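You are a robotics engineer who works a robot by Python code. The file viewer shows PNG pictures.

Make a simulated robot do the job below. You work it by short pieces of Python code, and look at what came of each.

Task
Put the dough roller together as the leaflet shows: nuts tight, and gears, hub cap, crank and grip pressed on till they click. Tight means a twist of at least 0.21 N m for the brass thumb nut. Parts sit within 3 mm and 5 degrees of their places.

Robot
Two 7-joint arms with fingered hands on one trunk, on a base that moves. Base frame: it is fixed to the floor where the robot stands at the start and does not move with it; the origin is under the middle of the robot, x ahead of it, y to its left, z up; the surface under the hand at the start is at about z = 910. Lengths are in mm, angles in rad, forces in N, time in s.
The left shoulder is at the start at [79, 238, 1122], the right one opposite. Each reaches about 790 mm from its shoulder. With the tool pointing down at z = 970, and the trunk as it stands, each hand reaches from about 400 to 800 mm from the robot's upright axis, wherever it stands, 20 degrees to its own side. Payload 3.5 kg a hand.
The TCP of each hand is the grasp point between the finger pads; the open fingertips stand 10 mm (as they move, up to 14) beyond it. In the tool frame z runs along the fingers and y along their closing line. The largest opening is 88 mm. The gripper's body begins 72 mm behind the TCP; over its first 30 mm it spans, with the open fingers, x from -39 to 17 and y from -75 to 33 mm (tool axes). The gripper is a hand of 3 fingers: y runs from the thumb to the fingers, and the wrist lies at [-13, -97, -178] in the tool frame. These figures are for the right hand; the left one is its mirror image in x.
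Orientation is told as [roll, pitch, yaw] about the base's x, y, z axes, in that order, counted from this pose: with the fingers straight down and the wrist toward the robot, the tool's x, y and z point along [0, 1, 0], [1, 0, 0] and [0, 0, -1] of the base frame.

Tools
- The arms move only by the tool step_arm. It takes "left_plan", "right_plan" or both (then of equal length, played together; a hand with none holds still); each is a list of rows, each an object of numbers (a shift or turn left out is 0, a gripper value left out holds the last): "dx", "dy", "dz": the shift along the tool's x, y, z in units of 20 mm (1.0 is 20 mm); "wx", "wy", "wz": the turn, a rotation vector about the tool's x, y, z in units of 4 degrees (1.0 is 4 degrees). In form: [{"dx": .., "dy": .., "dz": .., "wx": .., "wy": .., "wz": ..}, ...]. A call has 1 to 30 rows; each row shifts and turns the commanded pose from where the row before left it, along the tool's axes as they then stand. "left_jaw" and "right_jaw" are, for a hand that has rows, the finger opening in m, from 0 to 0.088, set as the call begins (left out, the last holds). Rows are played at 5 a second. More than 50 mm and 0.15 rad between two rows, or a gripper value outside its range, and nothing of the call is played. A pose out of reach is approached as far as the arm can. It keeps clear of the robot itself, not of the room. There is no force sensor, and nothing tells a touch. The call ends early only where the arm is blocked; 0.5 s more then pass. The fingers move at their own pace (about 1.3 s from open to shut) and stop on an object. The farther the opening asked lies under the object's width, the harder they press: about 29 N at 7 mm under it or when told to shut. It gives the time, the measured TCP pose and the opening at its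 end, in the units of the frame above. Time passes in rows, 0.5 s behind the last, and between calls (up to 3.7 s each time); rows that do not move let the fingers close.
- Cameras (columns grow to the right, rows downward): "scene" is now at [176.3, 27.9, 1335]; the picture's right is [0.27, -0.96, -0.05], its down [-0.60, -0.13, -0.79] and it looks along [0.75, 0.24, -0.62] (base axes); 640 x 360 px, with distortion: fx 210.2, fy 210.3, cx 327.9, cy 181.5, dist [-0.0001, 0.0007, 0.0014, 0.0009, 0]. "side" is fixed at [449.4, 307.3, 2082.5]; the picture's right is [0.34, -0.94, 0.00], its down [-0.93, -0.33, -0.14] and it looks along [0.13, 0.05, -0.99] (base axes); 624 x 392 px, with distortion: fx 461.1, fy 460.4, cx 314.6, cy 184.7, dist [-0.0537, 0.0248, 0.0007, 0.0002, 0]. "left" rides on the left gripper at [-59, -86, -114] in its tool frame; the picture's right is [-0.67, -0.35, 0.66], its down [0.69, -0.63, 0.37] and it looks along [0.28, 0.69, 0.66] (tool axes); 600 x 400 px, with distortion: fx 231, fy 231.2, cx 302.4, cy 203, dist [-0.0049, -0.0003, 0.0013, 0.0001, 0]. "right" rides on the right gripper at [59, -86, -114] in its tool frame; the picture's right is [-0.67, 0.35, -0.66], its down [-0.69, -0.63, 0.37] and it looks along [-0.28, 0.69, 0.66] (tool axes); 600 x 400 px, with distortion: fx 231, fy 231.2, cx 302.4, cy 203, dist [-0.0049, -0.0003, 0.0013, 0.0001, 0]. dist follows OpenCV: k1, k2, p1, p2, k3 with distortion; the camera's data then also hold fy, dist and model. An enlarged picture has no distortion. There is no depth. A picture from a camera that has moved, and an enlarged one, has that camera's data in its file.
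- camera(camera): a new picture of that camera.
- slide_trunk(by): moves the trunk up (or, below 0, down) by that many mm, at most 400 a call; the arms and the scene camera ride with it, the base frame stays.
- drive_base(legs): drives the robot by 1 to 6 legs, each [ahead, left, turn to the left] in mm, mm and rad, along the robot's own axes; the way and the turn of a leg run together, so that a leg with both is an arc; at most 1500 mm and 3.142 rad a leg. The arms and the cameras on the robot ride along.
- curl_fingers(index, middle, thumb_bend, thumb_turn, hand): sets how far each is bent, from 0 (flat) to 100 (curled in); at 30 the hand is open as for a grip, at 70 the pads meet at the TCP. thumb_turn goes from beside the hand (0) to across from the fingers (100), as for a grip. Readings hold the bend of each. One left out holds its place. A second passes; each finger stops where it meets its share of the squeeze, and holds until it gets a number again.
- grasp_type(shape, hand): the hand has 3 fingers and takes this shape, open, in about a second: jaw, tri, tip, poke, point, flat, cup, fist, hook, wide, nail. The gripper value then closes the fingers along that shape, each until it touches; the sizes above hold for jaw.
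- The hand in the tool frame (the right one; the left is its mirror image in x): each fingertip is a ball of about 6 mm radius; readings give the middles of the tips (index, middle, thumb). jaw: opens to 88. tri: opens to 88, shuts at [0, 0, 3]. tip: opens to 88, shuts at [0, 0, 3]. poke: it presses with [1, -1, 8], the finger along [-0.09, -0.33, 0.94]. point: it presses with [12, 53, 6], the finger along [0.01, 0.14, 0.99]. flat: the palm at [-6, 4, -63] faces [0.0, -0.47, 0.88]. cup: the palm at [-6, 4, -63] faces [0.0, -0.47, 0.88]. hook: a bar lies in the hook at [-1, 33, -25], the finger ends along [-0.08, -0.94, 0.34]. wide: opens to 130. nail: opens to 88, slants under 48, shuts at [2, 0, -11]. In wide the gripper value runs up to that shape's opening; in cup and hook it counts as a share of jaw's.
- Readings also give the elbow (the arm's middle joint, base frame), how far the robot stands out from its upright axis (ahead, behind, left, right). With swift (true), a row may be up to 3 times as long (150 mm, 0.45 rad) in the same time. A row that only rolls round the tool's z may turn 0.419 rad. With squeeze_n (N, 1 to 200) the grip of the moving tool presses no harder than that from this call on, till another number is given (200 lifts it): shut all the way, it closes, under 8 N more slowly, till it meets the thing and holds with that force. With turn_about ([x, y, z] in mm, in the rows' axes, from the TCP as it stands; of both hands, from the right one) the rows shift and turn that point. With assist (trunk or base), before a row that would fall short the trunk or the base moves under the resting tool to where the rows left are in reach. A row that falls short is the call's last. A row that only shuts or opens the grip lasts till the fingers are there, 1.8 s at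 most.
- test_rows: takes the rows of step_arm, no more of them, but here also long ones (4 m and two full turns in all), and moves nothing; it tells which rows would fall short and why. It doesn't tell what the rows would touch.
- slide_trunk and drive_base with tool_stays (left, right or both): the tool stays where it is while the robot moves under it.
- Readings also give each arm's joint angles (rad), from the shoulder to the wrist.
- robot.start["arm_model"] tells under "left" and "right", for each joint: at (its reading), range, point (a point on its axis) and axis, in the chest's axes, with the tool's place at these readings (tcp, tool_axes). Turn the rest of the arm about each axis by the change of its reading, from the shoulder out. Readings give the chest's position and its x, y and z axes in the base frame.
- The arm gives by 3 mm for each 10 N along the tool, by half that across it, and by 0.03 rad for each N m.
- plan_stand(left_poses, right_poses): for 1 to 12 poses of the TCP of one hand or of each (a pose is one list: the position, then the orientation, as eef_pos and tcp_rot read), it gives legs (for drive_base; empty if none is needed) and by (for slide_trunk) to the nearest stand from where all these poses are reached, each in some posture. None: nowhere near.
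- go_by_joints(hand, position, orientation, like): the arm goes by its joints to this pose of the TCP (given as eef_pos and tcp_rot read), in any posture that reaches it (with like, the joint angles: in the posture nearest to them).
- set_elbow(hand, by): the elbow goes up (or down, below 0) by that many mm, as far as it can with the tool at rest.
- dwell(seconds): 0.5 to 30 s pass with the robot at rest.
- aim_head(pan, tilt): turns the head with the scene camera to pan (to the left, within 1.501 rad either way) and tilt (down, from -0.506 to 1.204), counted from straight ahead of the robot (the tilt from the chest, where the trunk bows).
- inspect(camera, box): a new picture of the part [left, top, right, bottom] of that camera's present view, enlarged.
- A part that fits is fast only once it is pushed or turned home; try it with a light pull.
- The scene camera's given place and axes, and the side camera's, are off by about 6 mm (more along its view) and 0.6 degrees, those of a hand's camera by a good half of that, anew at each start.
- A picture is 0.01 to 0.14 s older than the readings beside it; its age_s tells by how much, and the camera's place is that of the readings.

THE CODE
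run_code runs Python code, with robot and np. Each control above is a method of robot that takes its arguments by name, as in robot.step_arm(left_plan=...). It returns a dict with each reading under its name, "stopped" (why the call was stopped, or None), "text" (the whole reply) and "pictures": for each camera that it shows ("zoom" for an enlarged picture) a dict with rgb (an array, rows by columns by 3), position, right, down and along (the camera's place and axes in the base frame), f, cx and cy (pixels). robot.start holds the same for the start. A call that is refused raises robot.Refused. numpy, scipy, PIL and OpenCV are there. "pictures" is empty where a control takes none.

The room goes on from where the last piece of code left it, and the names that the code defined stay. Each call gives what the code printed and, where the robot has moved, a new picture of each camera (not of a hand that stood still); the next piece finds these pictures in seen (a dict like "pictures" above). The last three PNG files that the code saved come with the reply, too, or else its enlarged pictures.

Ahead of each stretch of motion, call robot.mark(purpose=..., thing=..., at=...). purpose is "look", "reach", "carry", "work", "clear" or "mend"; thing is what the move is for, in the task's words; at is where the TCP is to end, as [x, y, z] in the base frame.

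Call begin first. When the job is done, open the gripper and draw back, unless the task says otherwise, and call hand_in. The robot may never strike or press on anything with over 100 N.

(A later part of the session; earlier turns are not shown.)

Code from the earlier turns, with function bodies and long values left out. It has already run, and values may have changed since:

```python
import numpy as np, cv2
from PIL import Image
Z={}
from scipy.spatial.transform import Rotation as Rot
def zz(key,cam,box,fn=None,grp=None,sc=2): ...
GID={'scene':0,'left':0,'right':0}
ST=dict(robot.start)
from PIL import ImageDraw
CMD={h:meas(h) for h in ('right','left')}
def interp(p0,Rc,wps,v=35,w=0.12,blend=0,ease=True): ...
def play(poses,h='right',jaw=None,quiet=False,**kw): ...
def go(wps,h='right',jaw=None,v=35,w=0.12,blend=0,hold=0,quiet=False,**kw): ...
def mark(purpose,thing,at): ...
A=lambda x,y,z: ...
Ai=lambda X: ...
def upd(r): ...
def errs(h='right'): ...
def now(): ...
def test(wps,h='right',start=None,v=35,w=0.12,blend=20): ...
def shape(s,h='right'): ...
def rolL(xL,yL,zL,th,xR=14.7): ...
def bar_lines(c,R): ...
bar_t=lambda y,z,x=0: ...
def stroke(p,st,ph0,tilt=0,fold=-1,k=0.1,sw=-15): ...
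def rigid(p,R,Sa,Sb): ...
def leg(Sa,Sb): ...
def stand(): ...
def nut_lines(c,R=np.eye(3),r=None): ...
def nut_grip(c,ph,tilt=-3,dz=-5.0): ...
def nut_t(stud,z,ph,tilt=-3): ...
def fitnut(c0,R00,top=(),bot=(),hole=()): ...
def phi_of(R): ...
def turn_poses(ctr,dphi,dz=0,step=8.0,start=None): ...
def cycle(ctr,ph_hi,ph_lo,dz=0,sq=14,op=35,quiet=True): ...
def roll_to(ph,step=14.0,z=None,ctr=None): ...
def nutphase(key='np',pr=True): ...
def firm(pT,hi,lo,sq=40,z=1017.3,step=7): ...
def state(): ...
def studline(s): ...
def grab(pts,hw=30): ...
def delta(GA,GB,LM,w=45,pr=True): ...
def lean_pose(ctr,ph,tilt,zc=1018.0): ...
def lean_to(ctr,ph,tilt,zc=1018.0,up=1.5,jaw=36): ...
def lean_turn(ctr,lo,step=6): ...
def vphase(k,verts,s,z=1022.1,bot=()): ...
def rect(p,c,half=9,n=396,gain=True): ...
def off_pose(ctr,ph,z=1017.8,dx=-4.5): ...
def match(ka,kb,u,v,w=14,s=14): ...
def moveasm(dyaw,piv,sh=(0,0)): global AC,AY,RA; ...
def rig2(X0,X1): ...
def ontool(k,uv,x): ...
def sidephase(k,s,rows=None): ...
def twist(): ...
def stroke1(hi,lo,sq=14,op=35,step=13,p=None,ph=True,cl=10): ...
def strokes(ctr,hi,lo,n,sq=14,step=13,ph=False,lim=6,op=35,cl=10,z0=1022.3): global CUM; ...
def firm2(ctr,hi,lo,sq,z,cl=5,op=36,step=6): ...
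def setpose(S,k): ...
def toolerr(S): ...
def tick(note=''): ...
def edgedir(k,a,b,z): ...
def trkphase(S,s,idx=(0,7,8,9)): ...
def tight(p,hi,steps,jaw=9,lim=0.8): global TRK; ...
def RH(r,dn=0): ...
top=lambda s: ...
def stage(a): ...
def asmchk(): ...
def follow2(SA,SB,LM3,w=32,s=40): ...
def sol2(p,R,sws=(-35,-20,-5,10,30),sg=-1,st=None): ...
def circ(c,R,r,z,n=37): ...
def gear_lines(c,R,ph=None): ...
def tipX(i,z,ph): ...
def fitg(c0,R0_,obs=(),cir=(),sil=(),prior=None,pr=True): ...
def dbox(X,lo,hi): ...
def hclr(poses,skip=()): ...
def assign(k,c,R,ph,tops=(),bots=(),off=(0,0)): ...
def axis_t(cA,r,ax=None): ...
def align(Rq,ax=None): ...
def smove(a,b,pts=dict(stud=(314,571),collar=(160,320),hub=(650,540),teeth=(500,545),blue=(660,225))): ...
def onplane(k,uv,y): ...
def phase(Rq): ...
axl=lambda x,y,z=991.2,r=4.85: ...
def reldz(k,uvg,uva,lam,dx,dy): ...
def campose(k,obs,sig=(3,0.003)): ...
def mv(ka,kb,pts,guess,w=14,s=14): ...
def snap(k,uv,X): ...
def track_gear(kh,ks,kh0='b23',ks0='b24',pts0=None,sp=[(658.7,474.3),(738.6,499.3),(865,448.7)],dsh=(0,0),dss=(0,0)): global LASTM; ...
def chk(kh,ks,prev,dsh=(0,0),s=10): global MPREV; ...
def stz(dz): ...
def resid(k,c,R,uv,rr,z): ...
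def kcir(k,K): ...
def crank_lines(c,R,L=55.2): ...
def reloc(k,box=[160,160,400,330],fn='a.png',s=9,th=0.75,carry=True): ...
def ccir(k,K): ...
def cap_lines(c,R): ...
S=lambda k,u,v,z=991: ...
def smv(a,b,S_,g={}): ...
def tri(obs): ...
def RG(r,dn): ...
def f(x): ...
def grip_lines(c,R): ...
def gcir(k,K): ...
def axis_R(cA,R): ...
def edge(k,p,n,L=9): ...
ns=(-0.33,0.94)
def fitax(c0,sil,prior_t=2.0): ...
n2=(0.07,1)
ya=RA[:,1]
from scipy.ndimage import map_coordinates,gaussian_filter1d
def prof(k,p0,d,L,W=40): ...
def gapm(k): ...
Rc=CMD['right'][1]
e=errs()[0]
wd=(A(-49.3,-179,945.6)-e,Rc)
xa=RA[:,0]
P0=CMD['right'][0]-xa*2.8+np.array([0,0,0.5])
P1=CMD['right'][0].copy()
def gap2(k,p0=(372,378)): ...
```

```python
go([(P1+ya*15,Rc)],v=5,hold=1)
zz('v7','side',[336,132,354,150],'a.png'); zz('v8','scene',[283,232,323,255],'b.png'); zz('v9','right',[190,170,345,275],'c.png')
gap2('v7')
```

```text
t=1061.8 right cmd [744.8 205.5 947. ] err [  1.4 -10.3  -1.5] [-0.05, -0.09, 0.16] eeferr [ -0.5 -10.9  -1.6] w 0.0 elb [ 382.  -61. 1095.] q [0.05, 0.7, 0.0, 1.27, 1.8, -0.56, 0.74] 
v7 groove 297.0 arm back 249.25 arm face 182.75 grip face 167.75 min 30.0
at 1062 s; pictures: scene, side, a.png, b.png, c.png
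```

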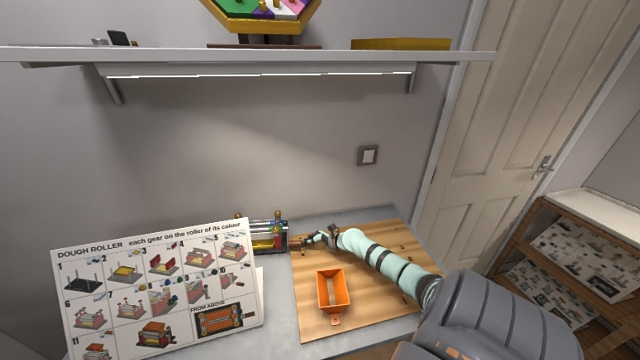

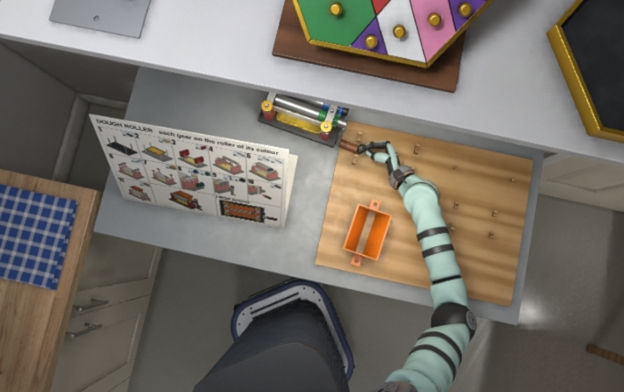

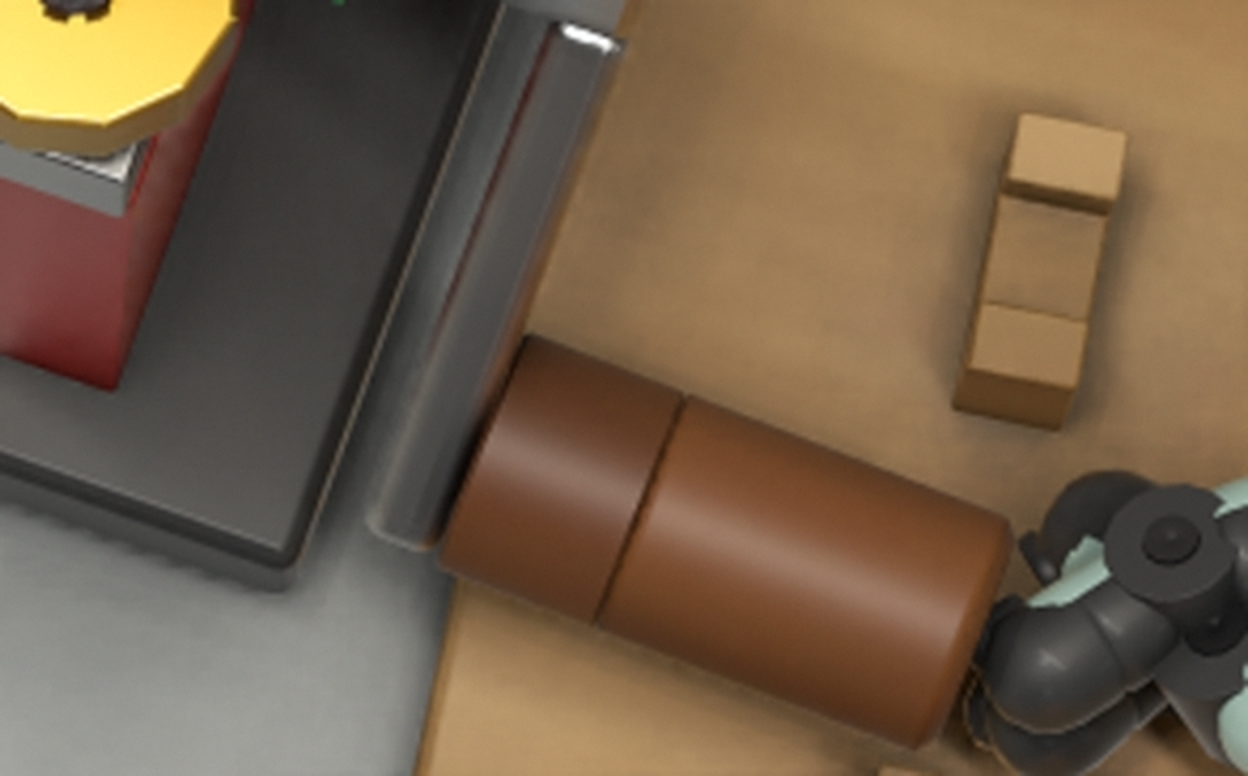

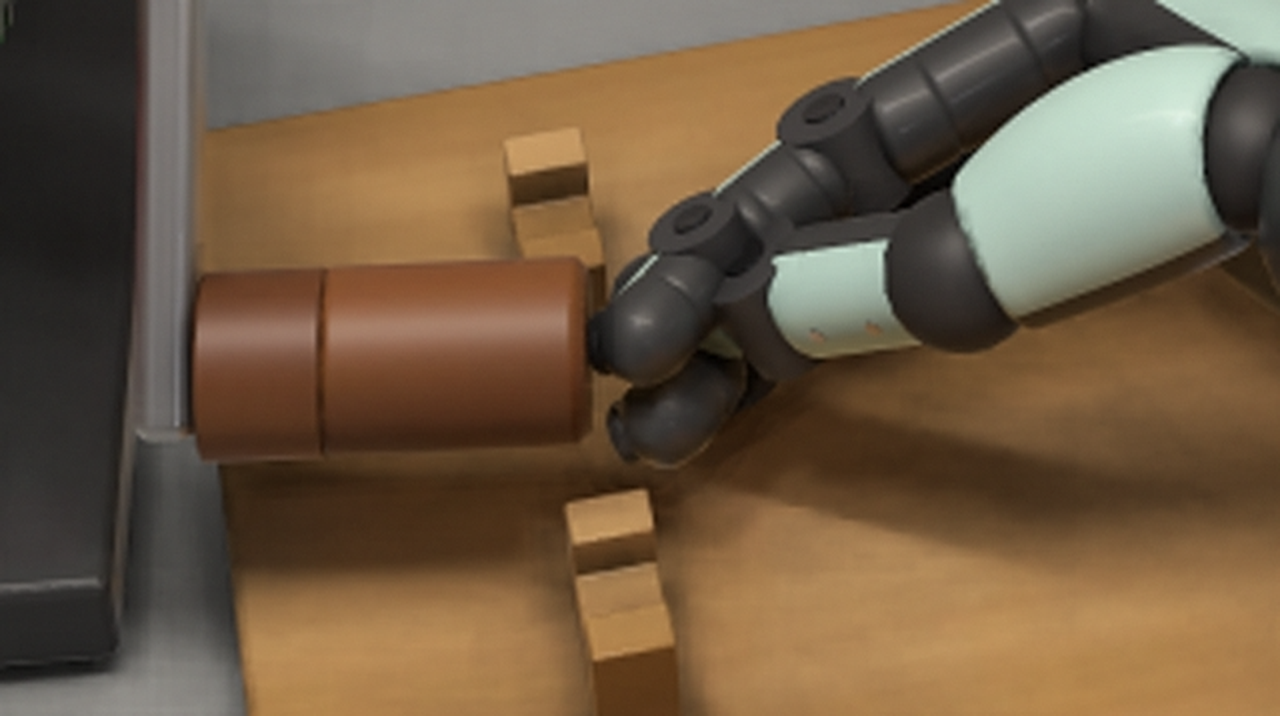

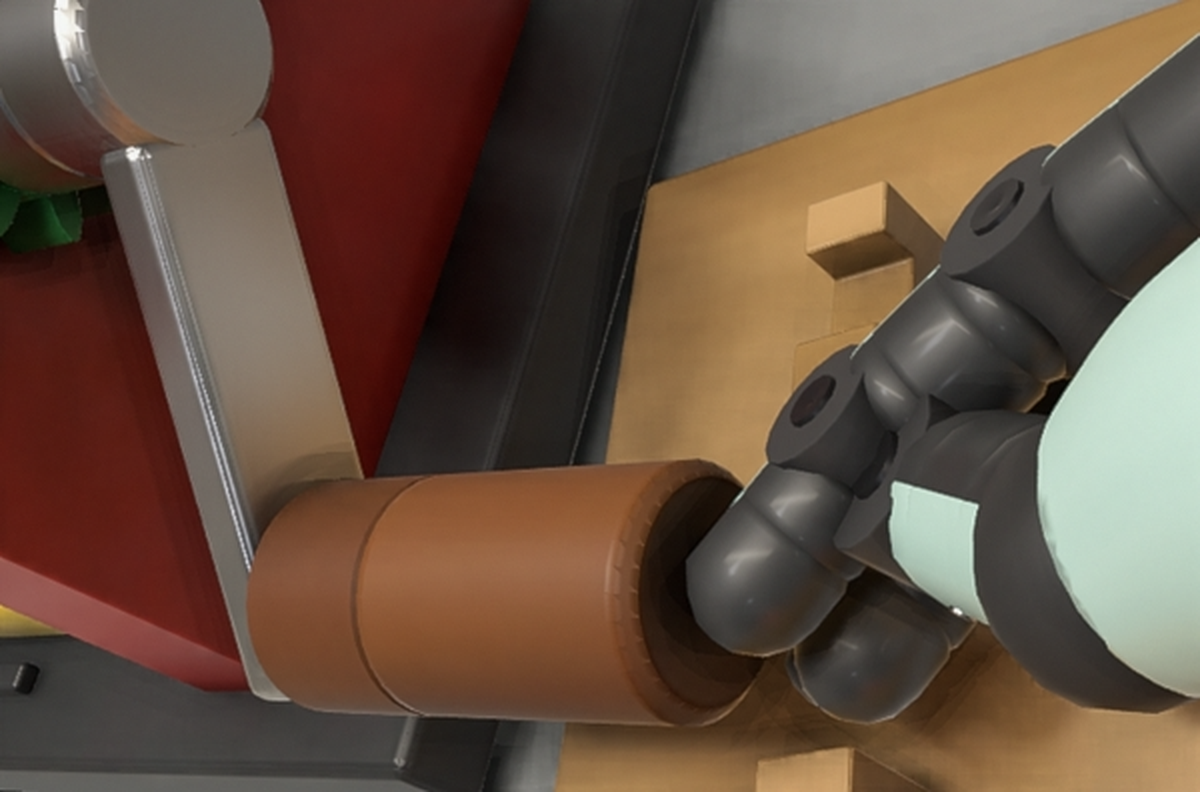

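```python
def strip(k,pg,ang,L0=290,L1=40,W=135,s=2):
    d=np.array([np.cos(np.radians(ang)),np.sin(np.radians(ang))]); n=np.array([-d[1],d[0]])
    tt,ww=np.meshgrid(np.arange(-L0,L1,1/s),np.arange(-W,W,1/s)); pts=(np.array(pg)+tt[...,None]*d+ww[...,None]*n+0.5)/2-0.5
    im=Z[k]['rgb'].astype(float); o=np.stack([map_coordinates(im[...,c],[pts[...,1],pts[...,0]],order=3) for c in range(3)],-1)
    return (255*(np.clip(o,0,255)/255)**0.7).astype(np.uint8)
G_={'s7':((668,320),(590,558)),'t4':((673,324),(590,562)),'t7':((666,318),(582,552)),'u4':((727,336),(647,565)),'v4':((698,381),(612,608)),'v7':((686,396),(598,625))}
ims=[]
for k,(a,b) in G_.items():
    a=np.array(a);b=np.array(b); ang=np.degrees(np.arctan2(-(b-a)[0],(b-a)[1])); o=strip(k,(a+b)/2,ang,s=1.8); im=Image.fromarray(o); d=ImageDraw.Draw(im); d.text((5,5),k+' %.1f'%ang,fill=(255,255,0))
    for t in (0,-165,-185,-250): d.line([((290+t)*1.8,0),((290+t)*1.8,60)],fill=(0,255,255)); d.line([((290+t)*1.8,330),((290+t)*1.8,486)],fill=(0,255,255))
    ims.append(np.array(im))
Image.fromarray(np.vstack([np.hstack([ims[i],ims[i+3]]) for i in range(3)])).save('a.png')
```

```text
at 1062 s; pictures: a.png
```

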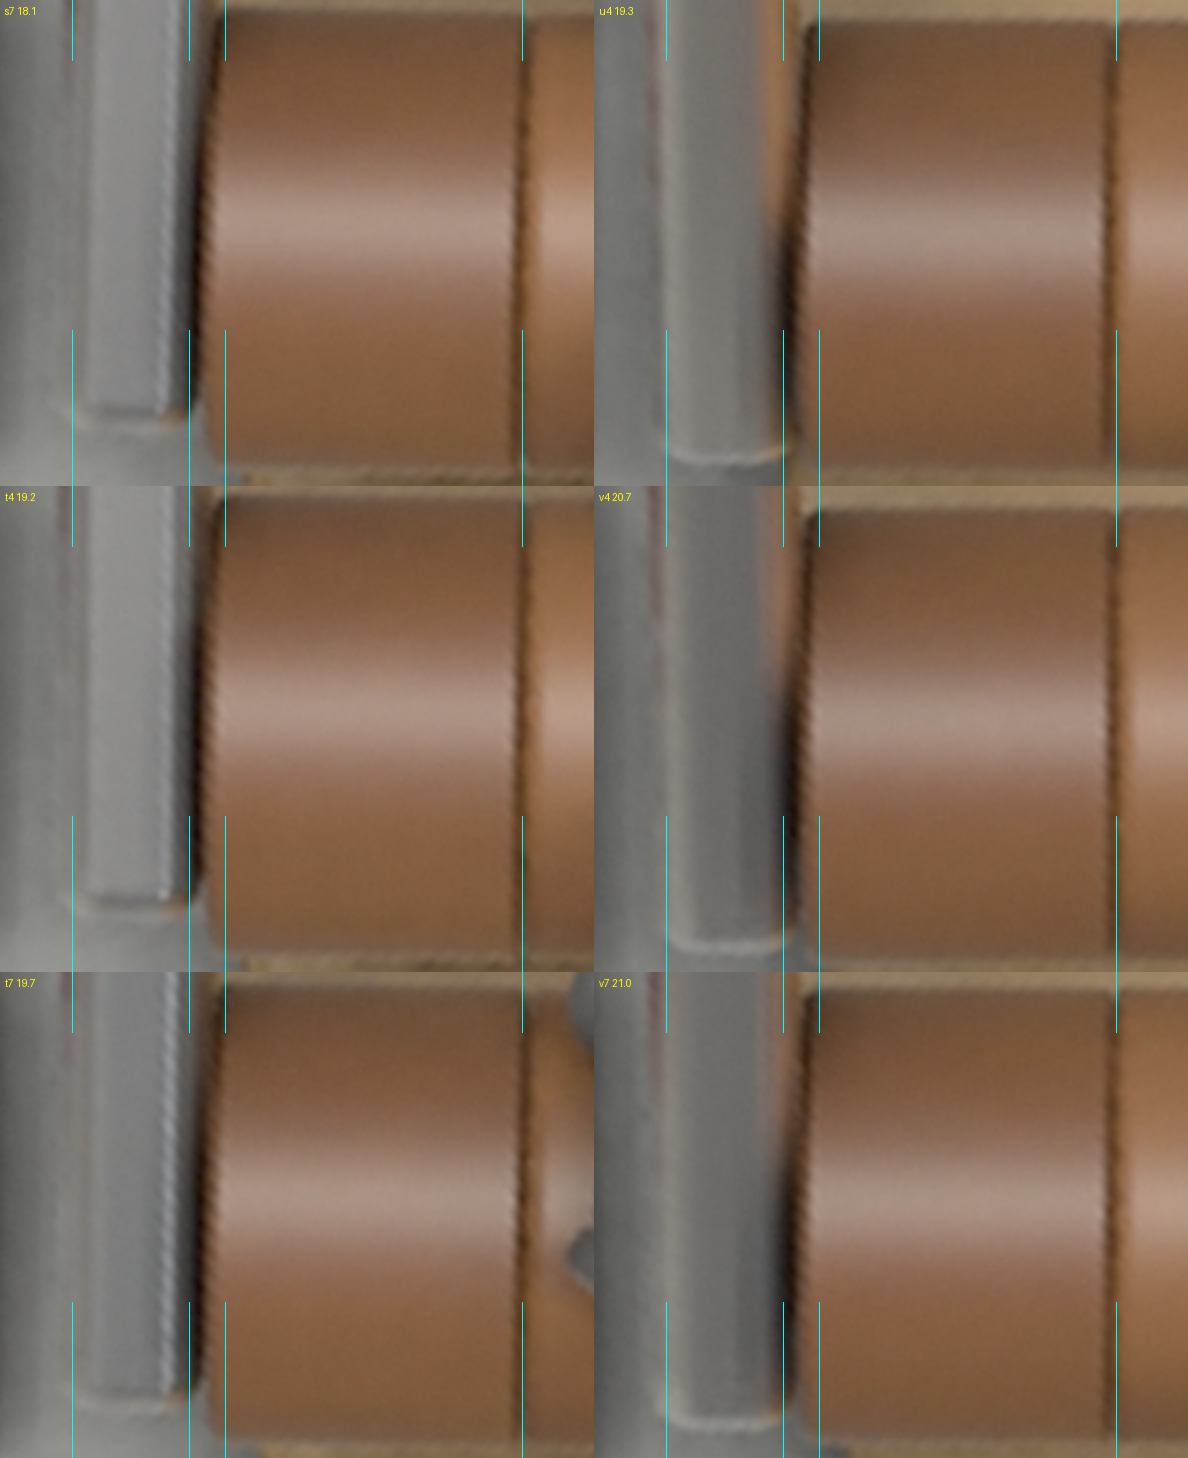

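```python
ef=np.array([2.5,-2,-1.3])
Rp=RH(0,65)
print((RA.T@Rp).round(2))
w1=(P1-ya*5,Rc)
w2=(A(-52,-178,968)-ef,Rot.from_rotvec(Rot.from_matrix(Rp@Rc.T).as_rotvec()*0.35).as_matrix()@Rc)
w3=(A(-49,-146,972)-ef,Rp)
w4=(A(-48,-137,950)-ef,Rp)
ps=interp(*CMD['right'],[w1,w2,w3,w4],20,0.12,10)
hclr([(p+ef,R) for p,R in ps],skip=('karm',)); test([w1,w2,w3,w4])
```

```text
[[-0.   1.   0. ]
 [ 0.9  0.   0.4]
 [ 0.4  0.  -0.9]]
{'board': 2, 'table': 12, 'hopper': 33, 'crad': 19, 'crad2': 24, 'crad1': 17, 'asm': 44, 'plate': 46, 'wall': 89}
10 rows: every row is in reach | hand clr 86
    k 0.0 e0.00 st0.23 c36 [0.3, 0.8, -0.3, 1.5, 0.7, -1.1, 1.6]
    k 0.1 e0.00 st0.22 c36 [0.3, 0.8, -0.3, 1.5, 0.7, -1.1, 1.6]
    k 0.3 e0.00 st0.21 c36 [0.2, 0.8, -0.2, 1.5, 0.7, -1.1, 1.5]
at 1062 s; pictures: scene, side
```

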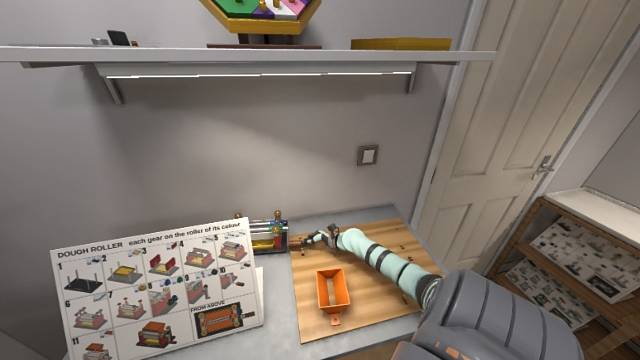

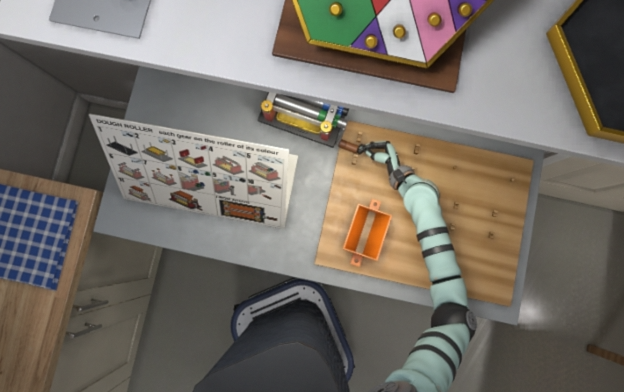

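```python
mark('work','grip',w4[0])
w1=(P1-ya*6+np.array([0,0,2.]),Rc)
go([w1],v=11,quiet=True)
go([w2,w3],v=18,w=0.12,blend=10,jaw=40)
zz('w1','side',[332,128,377,161],'a.png'); zz('w2','scene',[280,228,324,253],'b.png'); zz('w3','right',[190,170,345,275],'c.png')
```

```text
t=1065.4 right cmd [748.  218.  973.3] err [ 2.8 -1.5 -0.4] [-0.19, -0.13, -0.03] eeferr [ 1.2 -1.9 -1. ] w 14.3 elb [ 436.  -61. 1138.] q [0.22, 0.88, -0.25, 1.61, 0.79, -1.1, 1.57]
at 1067 s; pictures: scene, right, left, side, a.png, b.png, c.png
```

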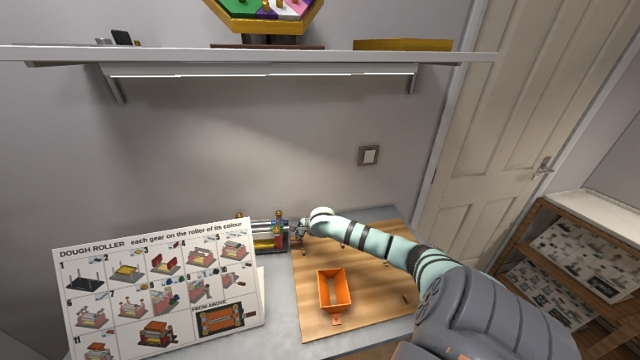

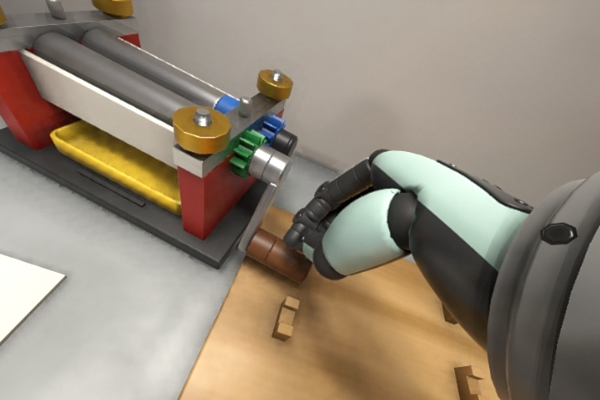

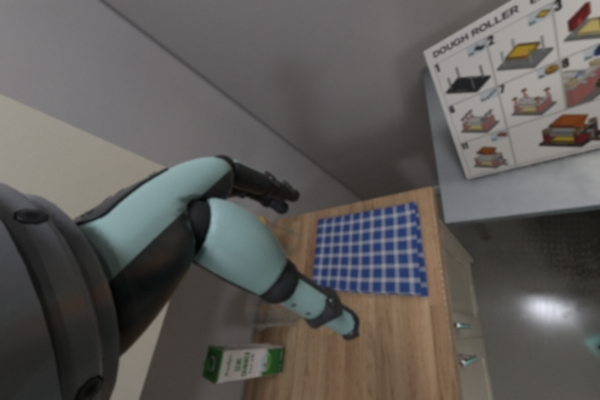

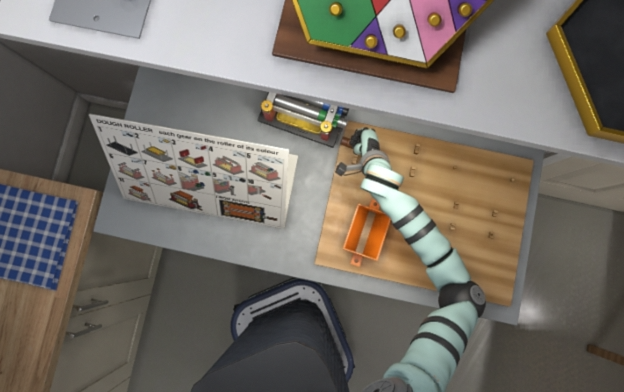

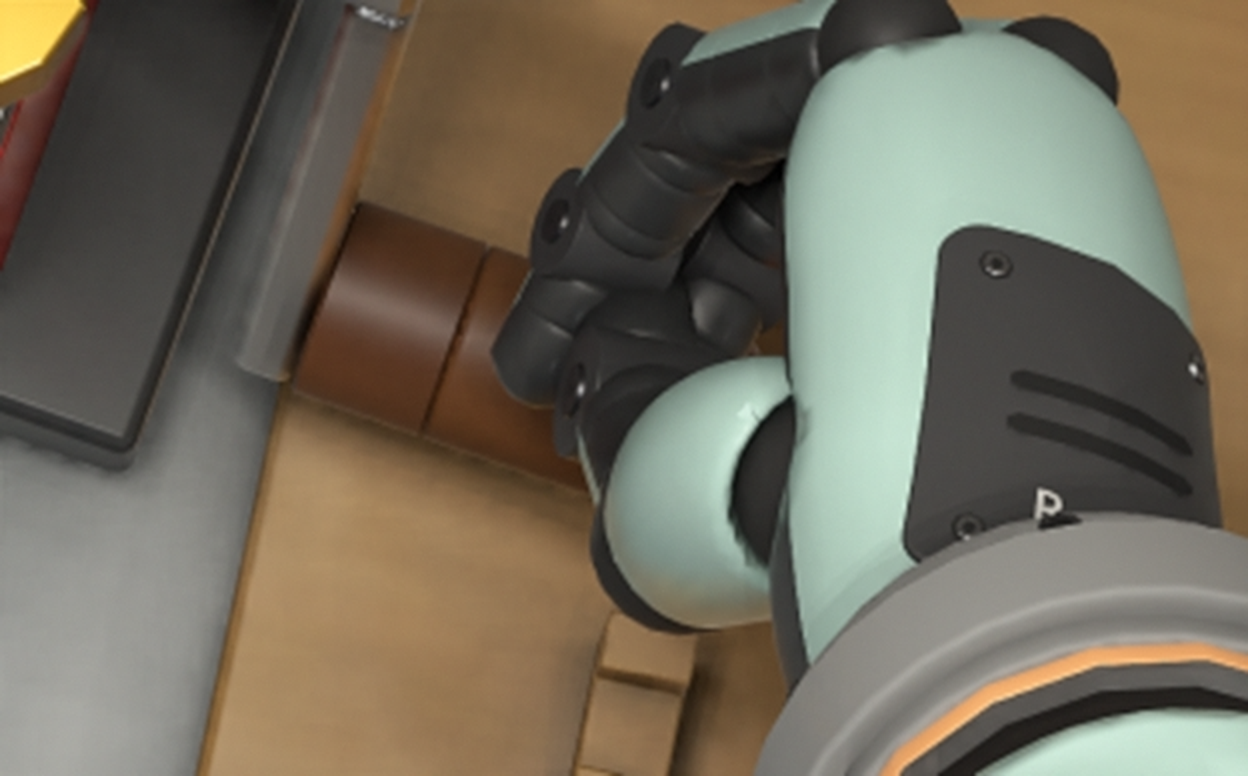

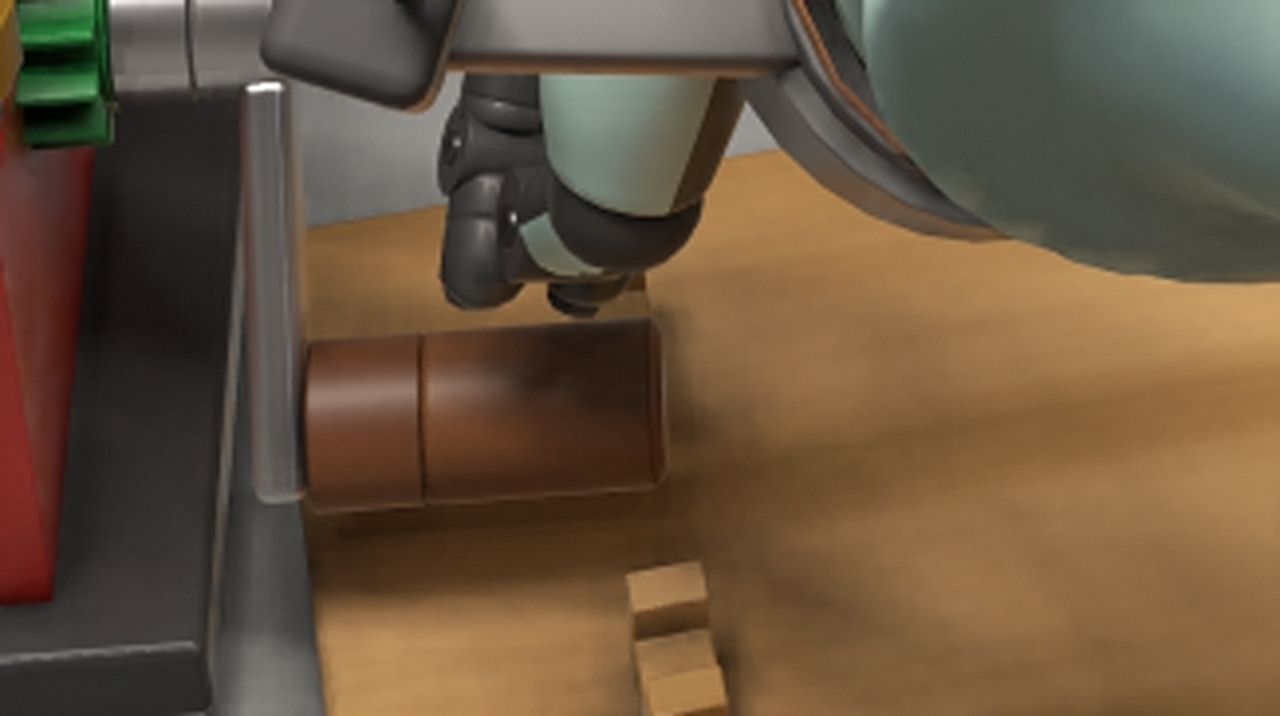

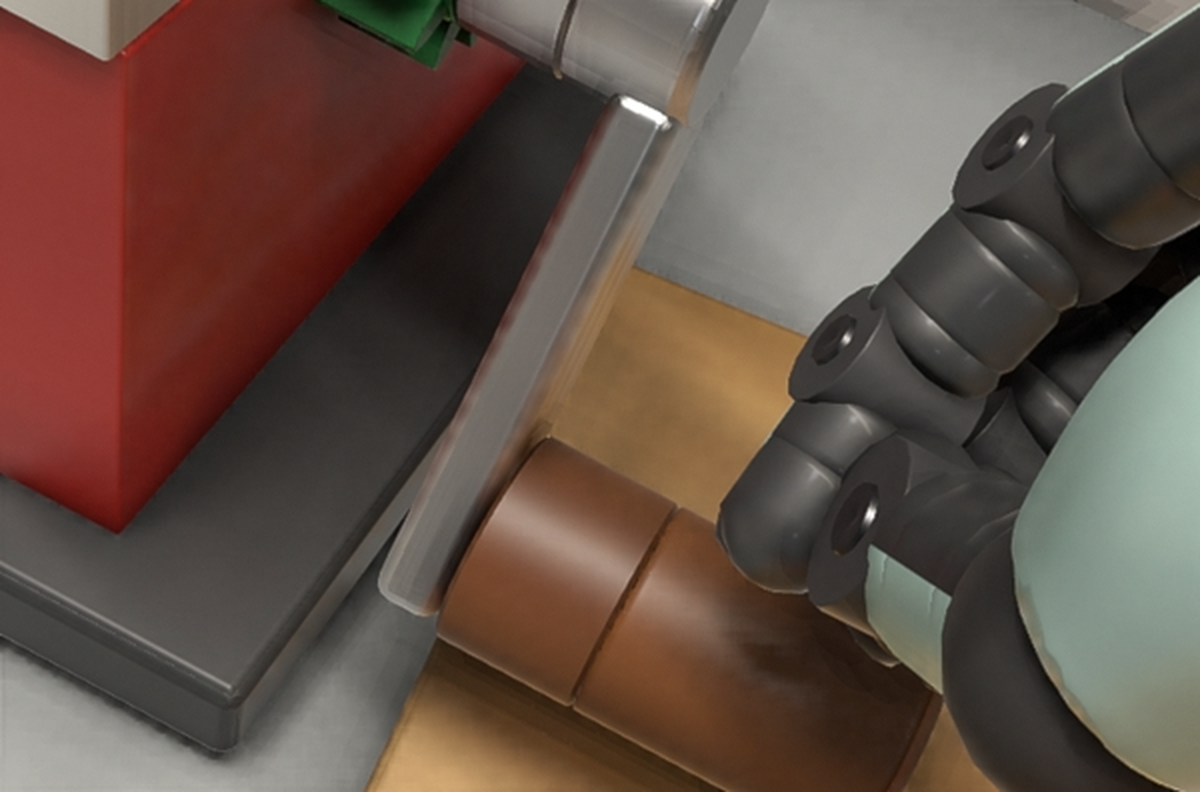

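```python
mark('mend','grip',CMD['right'][0])
play([CMD['right']]*3,jaw=46,squeeze_n=200)
print(ST['right_bend'],ST['right_fingertips'],ST['right_gripper_width'])
zz('w4','right',[190,170,345,275],'c.png')
```

```text
t=1073.2 right cmd [748.  218.  973.3] err [ 2.9 -1.3 -0.4] [-0.15, -0.12, -0.03] eeferr [ 1.4 -1.7 -1. ] w 15.0 elb [ 436.  -61. 1138.] q [0.22, 0.88, -0.24, 1.61, 0.79, -1.1, 1.57] 
[75.0, 75.0, 81.0, 100.0] [[4.2, -3.0, -3.9], [-9.2, 1.8, -7.5], [-1.0, 6.4, -5.7]] 15.0
at 1074 s; pictures: scene, side, c.png
```

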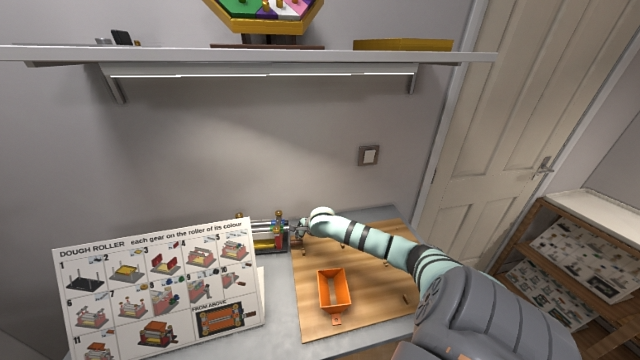

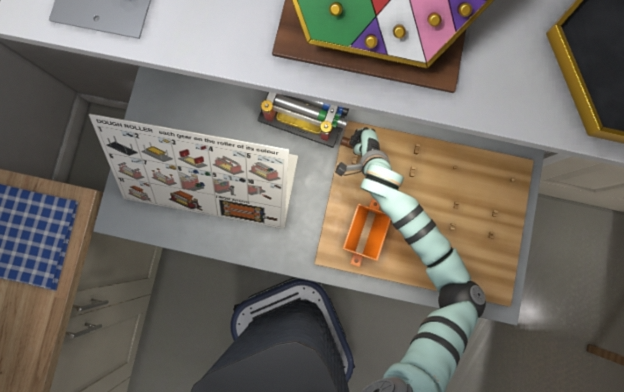

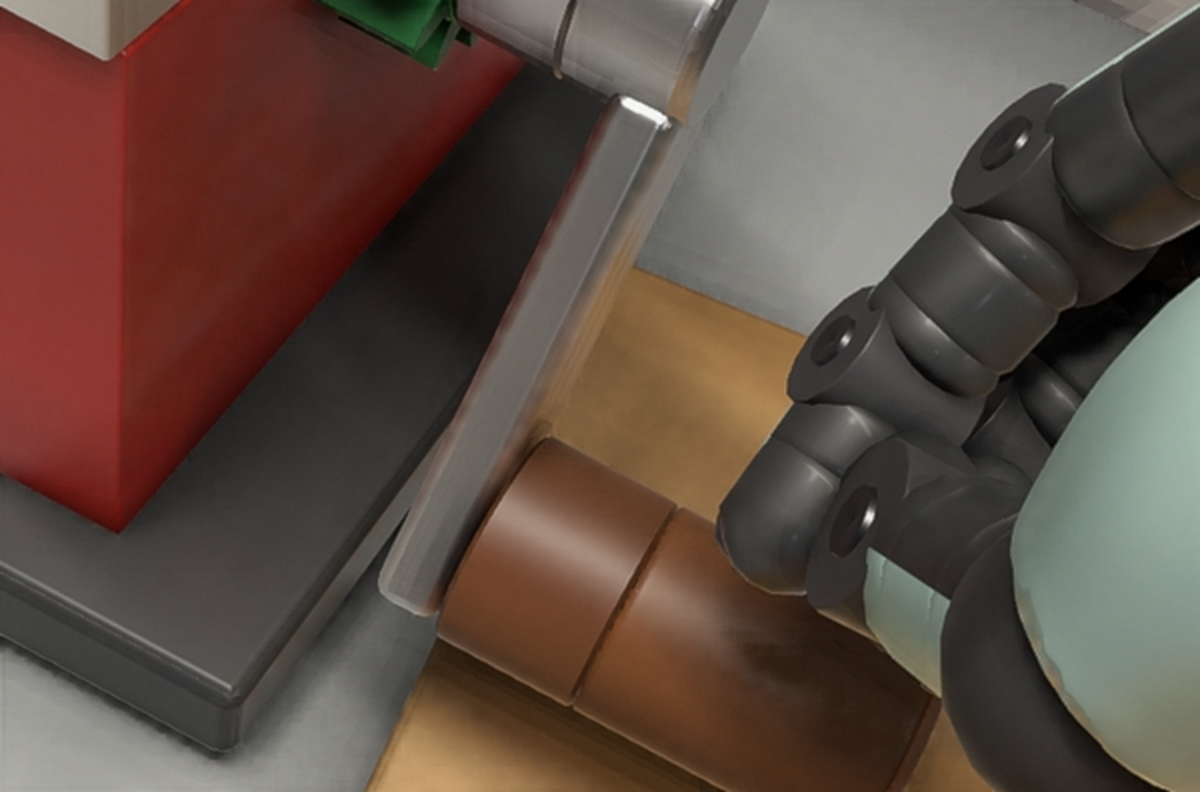

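```python
r=upd(robot.curl_fingers(index=50,middle=92,hand='right')); GID['right']+=1
print(r['text']); print(ST['right_bend'],ST['right_fingertips'],ST['right_gripper_width'])
zz('w5','right',[190,170,345,275],'c.png')
```

```text
t: 1076.7
left_eef_pos: [118.9, 829.4, 1395.3]
left_tcp_rot: [0.001, 0.002, 0.74]
left_gripper_width: 87.7
left_shape: jaw
left_bend: [30.0, 30.0, 30.0, 97.0]
left_fingertips: [[-4.5, 49.4, 2.3], [9.3, 49.3, 2.6], [0.6, -50.8, 1.4]]
left_joint angles: [1.288, 1.66, -0.599, 1.838, 2.229, -1.878, 1.175]
left_elbow: [-204.7, 729.5, 1426.2]
right_eef_pos: [715.8, 309.7, 972.3]
right_tcp_rot: [0.434, -0.001, -0.003]
right_gripper_width: 0.0
right_shape: fingers
right_bend: [76.0, 79.0, 82.0, 100.0]
right_fingertips: [[3.5, -5.9, -5.2], [-7.2, -6.4, -12.1], [-1.2, 3.1, -6.2]]
right_joint angles: [0.216, 0.878, -0.244, 1.609, 0.791, -1.101, 1.567]
right_elbow: [440.3, -5.2, 1138.1]
trunk travel left (down, up): [-399.0, 56.0]
robot x, y, heading: [57.1, 269.9, 0.742]
stands out: [534.0, 261.0, 580.0, 537.0]
chest position: [37.6, 256.2, 1325.6]
chest axes: [[0.7385, 0.6741, -0.0107], [-0.6742, 0.7386, 0.0], [0.0079, 0.0072, 0.9999]]
head pan, tilt: [-0.848, 0.55]
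[76.0, 79.0, 82.0, 100.0] [[3.5, -5.9, -5.2], [-7.2, -6.4, -12.1], [-1.2, 3.1, -6.2]] 0.0
at 1077 s; pictures: scene, right, side, c.png
```

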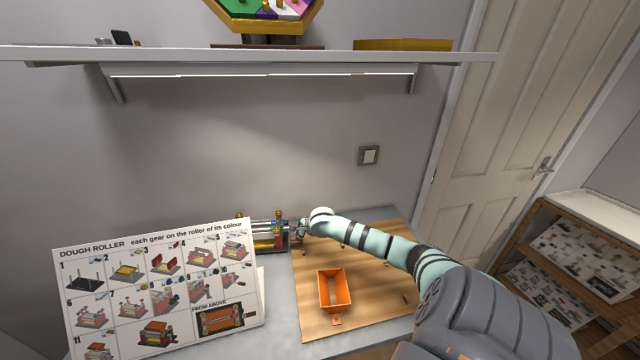

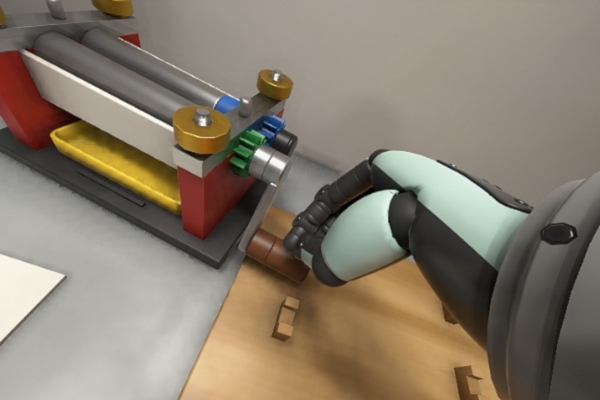

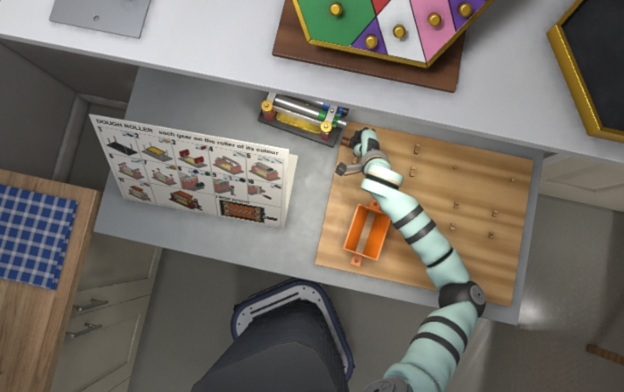

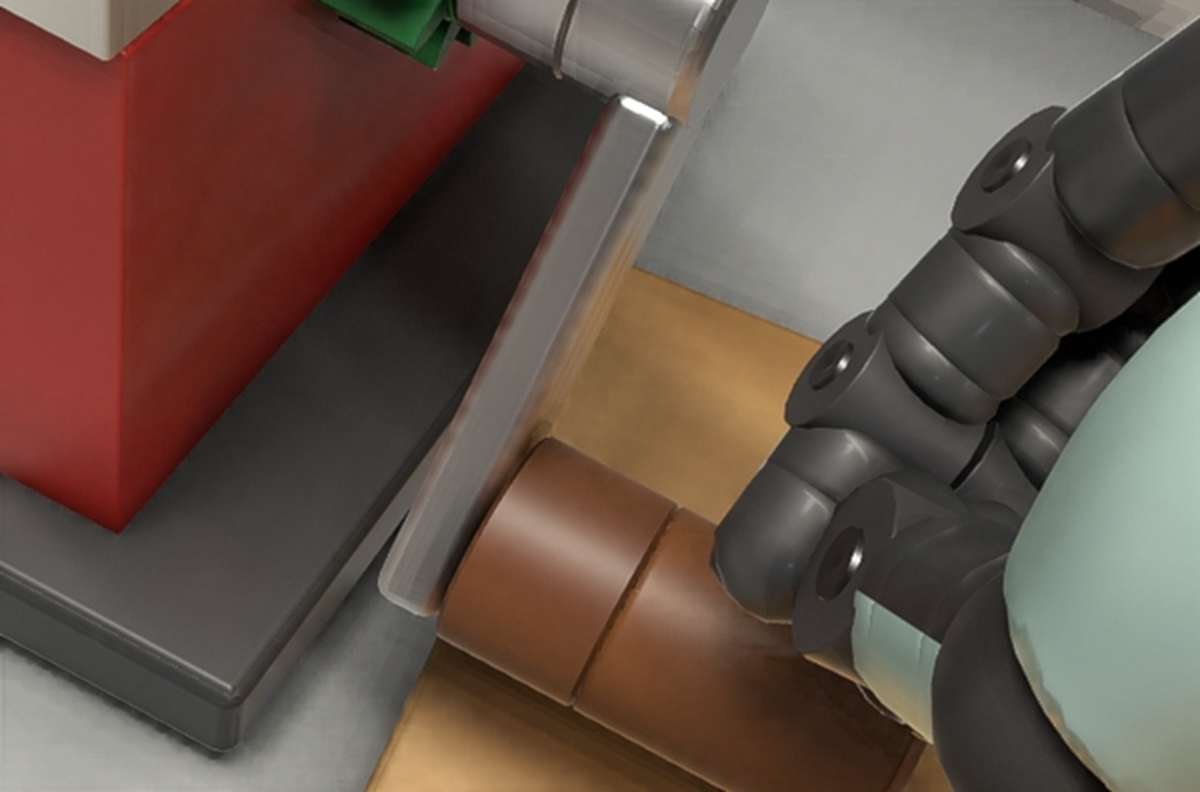

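```python
shape('wide')
zz('w6','right',[190,170,345,275],'c.png')
```

```text
1077.6 wide [18.0, 18.0, 3.0, 100.0] [[5.5, 65.1, -9.4], [-9.5, 66.7, -9.2], [-1.8, -64.9, -7.9]] 126.1 None
at 1078 s; pictures: scene, right, side, c.png
```

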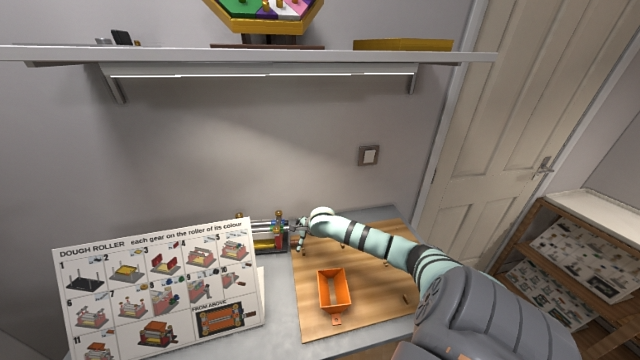

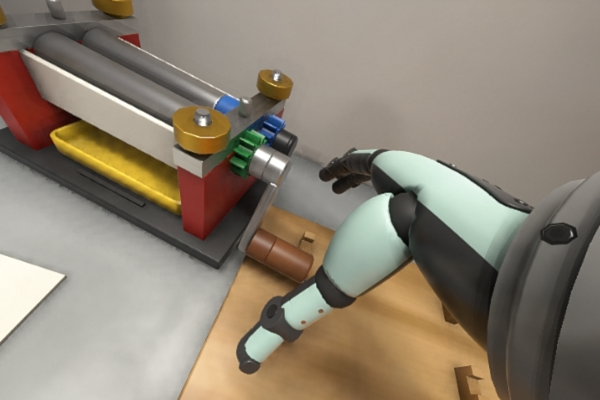

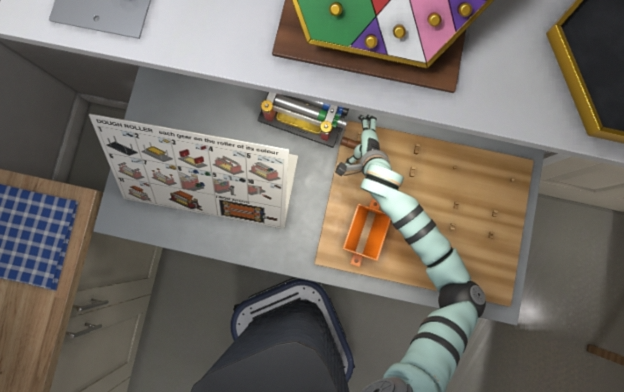

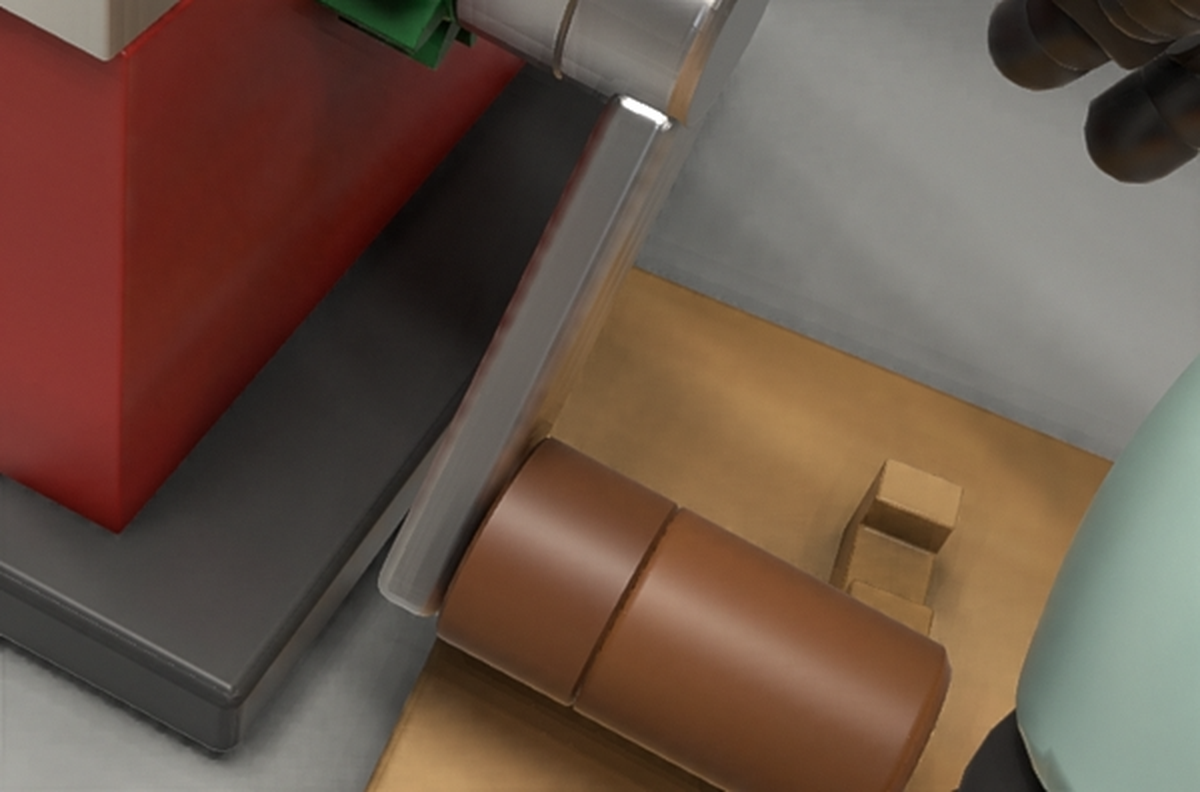

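```python
zz('w7','side',[336,132,354,150],'a.png'); zz('w8','scene',[280,228,324,253],'b.png')
grS5=[('w7',edge('w7',p,ns,12),10.9) for p in [(580,295),(690,333),(750,353),(500,528),(610,565),(670,586)]]+[('w8',edge('w8',p,n2,6),10.9) for p in [(330,339),(410,334),(450,332),(335,511),(410,505),(450,502)]]
xg=fitax(A(-48,-135,947),grS5,1)
print(Ai(now()[0]),errs())
```

```text
x,z [-48.74, 948.33] slopes [3.43, -1.92] dr [-0.09, -0.0] sd [0.07, 0.14, 0.37, 0.72] res [ -8.   6.   1.   1. -12.  10.   2.  -1.  -1.  -2.   1.   1.   3.  -2.]
[ -48.7 -145.3  972.9] (array([ 2.9, -1.3, -0.4]), array([-0.2, -0.1, -0. ]))
at 1078 s; pictures: a.png, b.png
```

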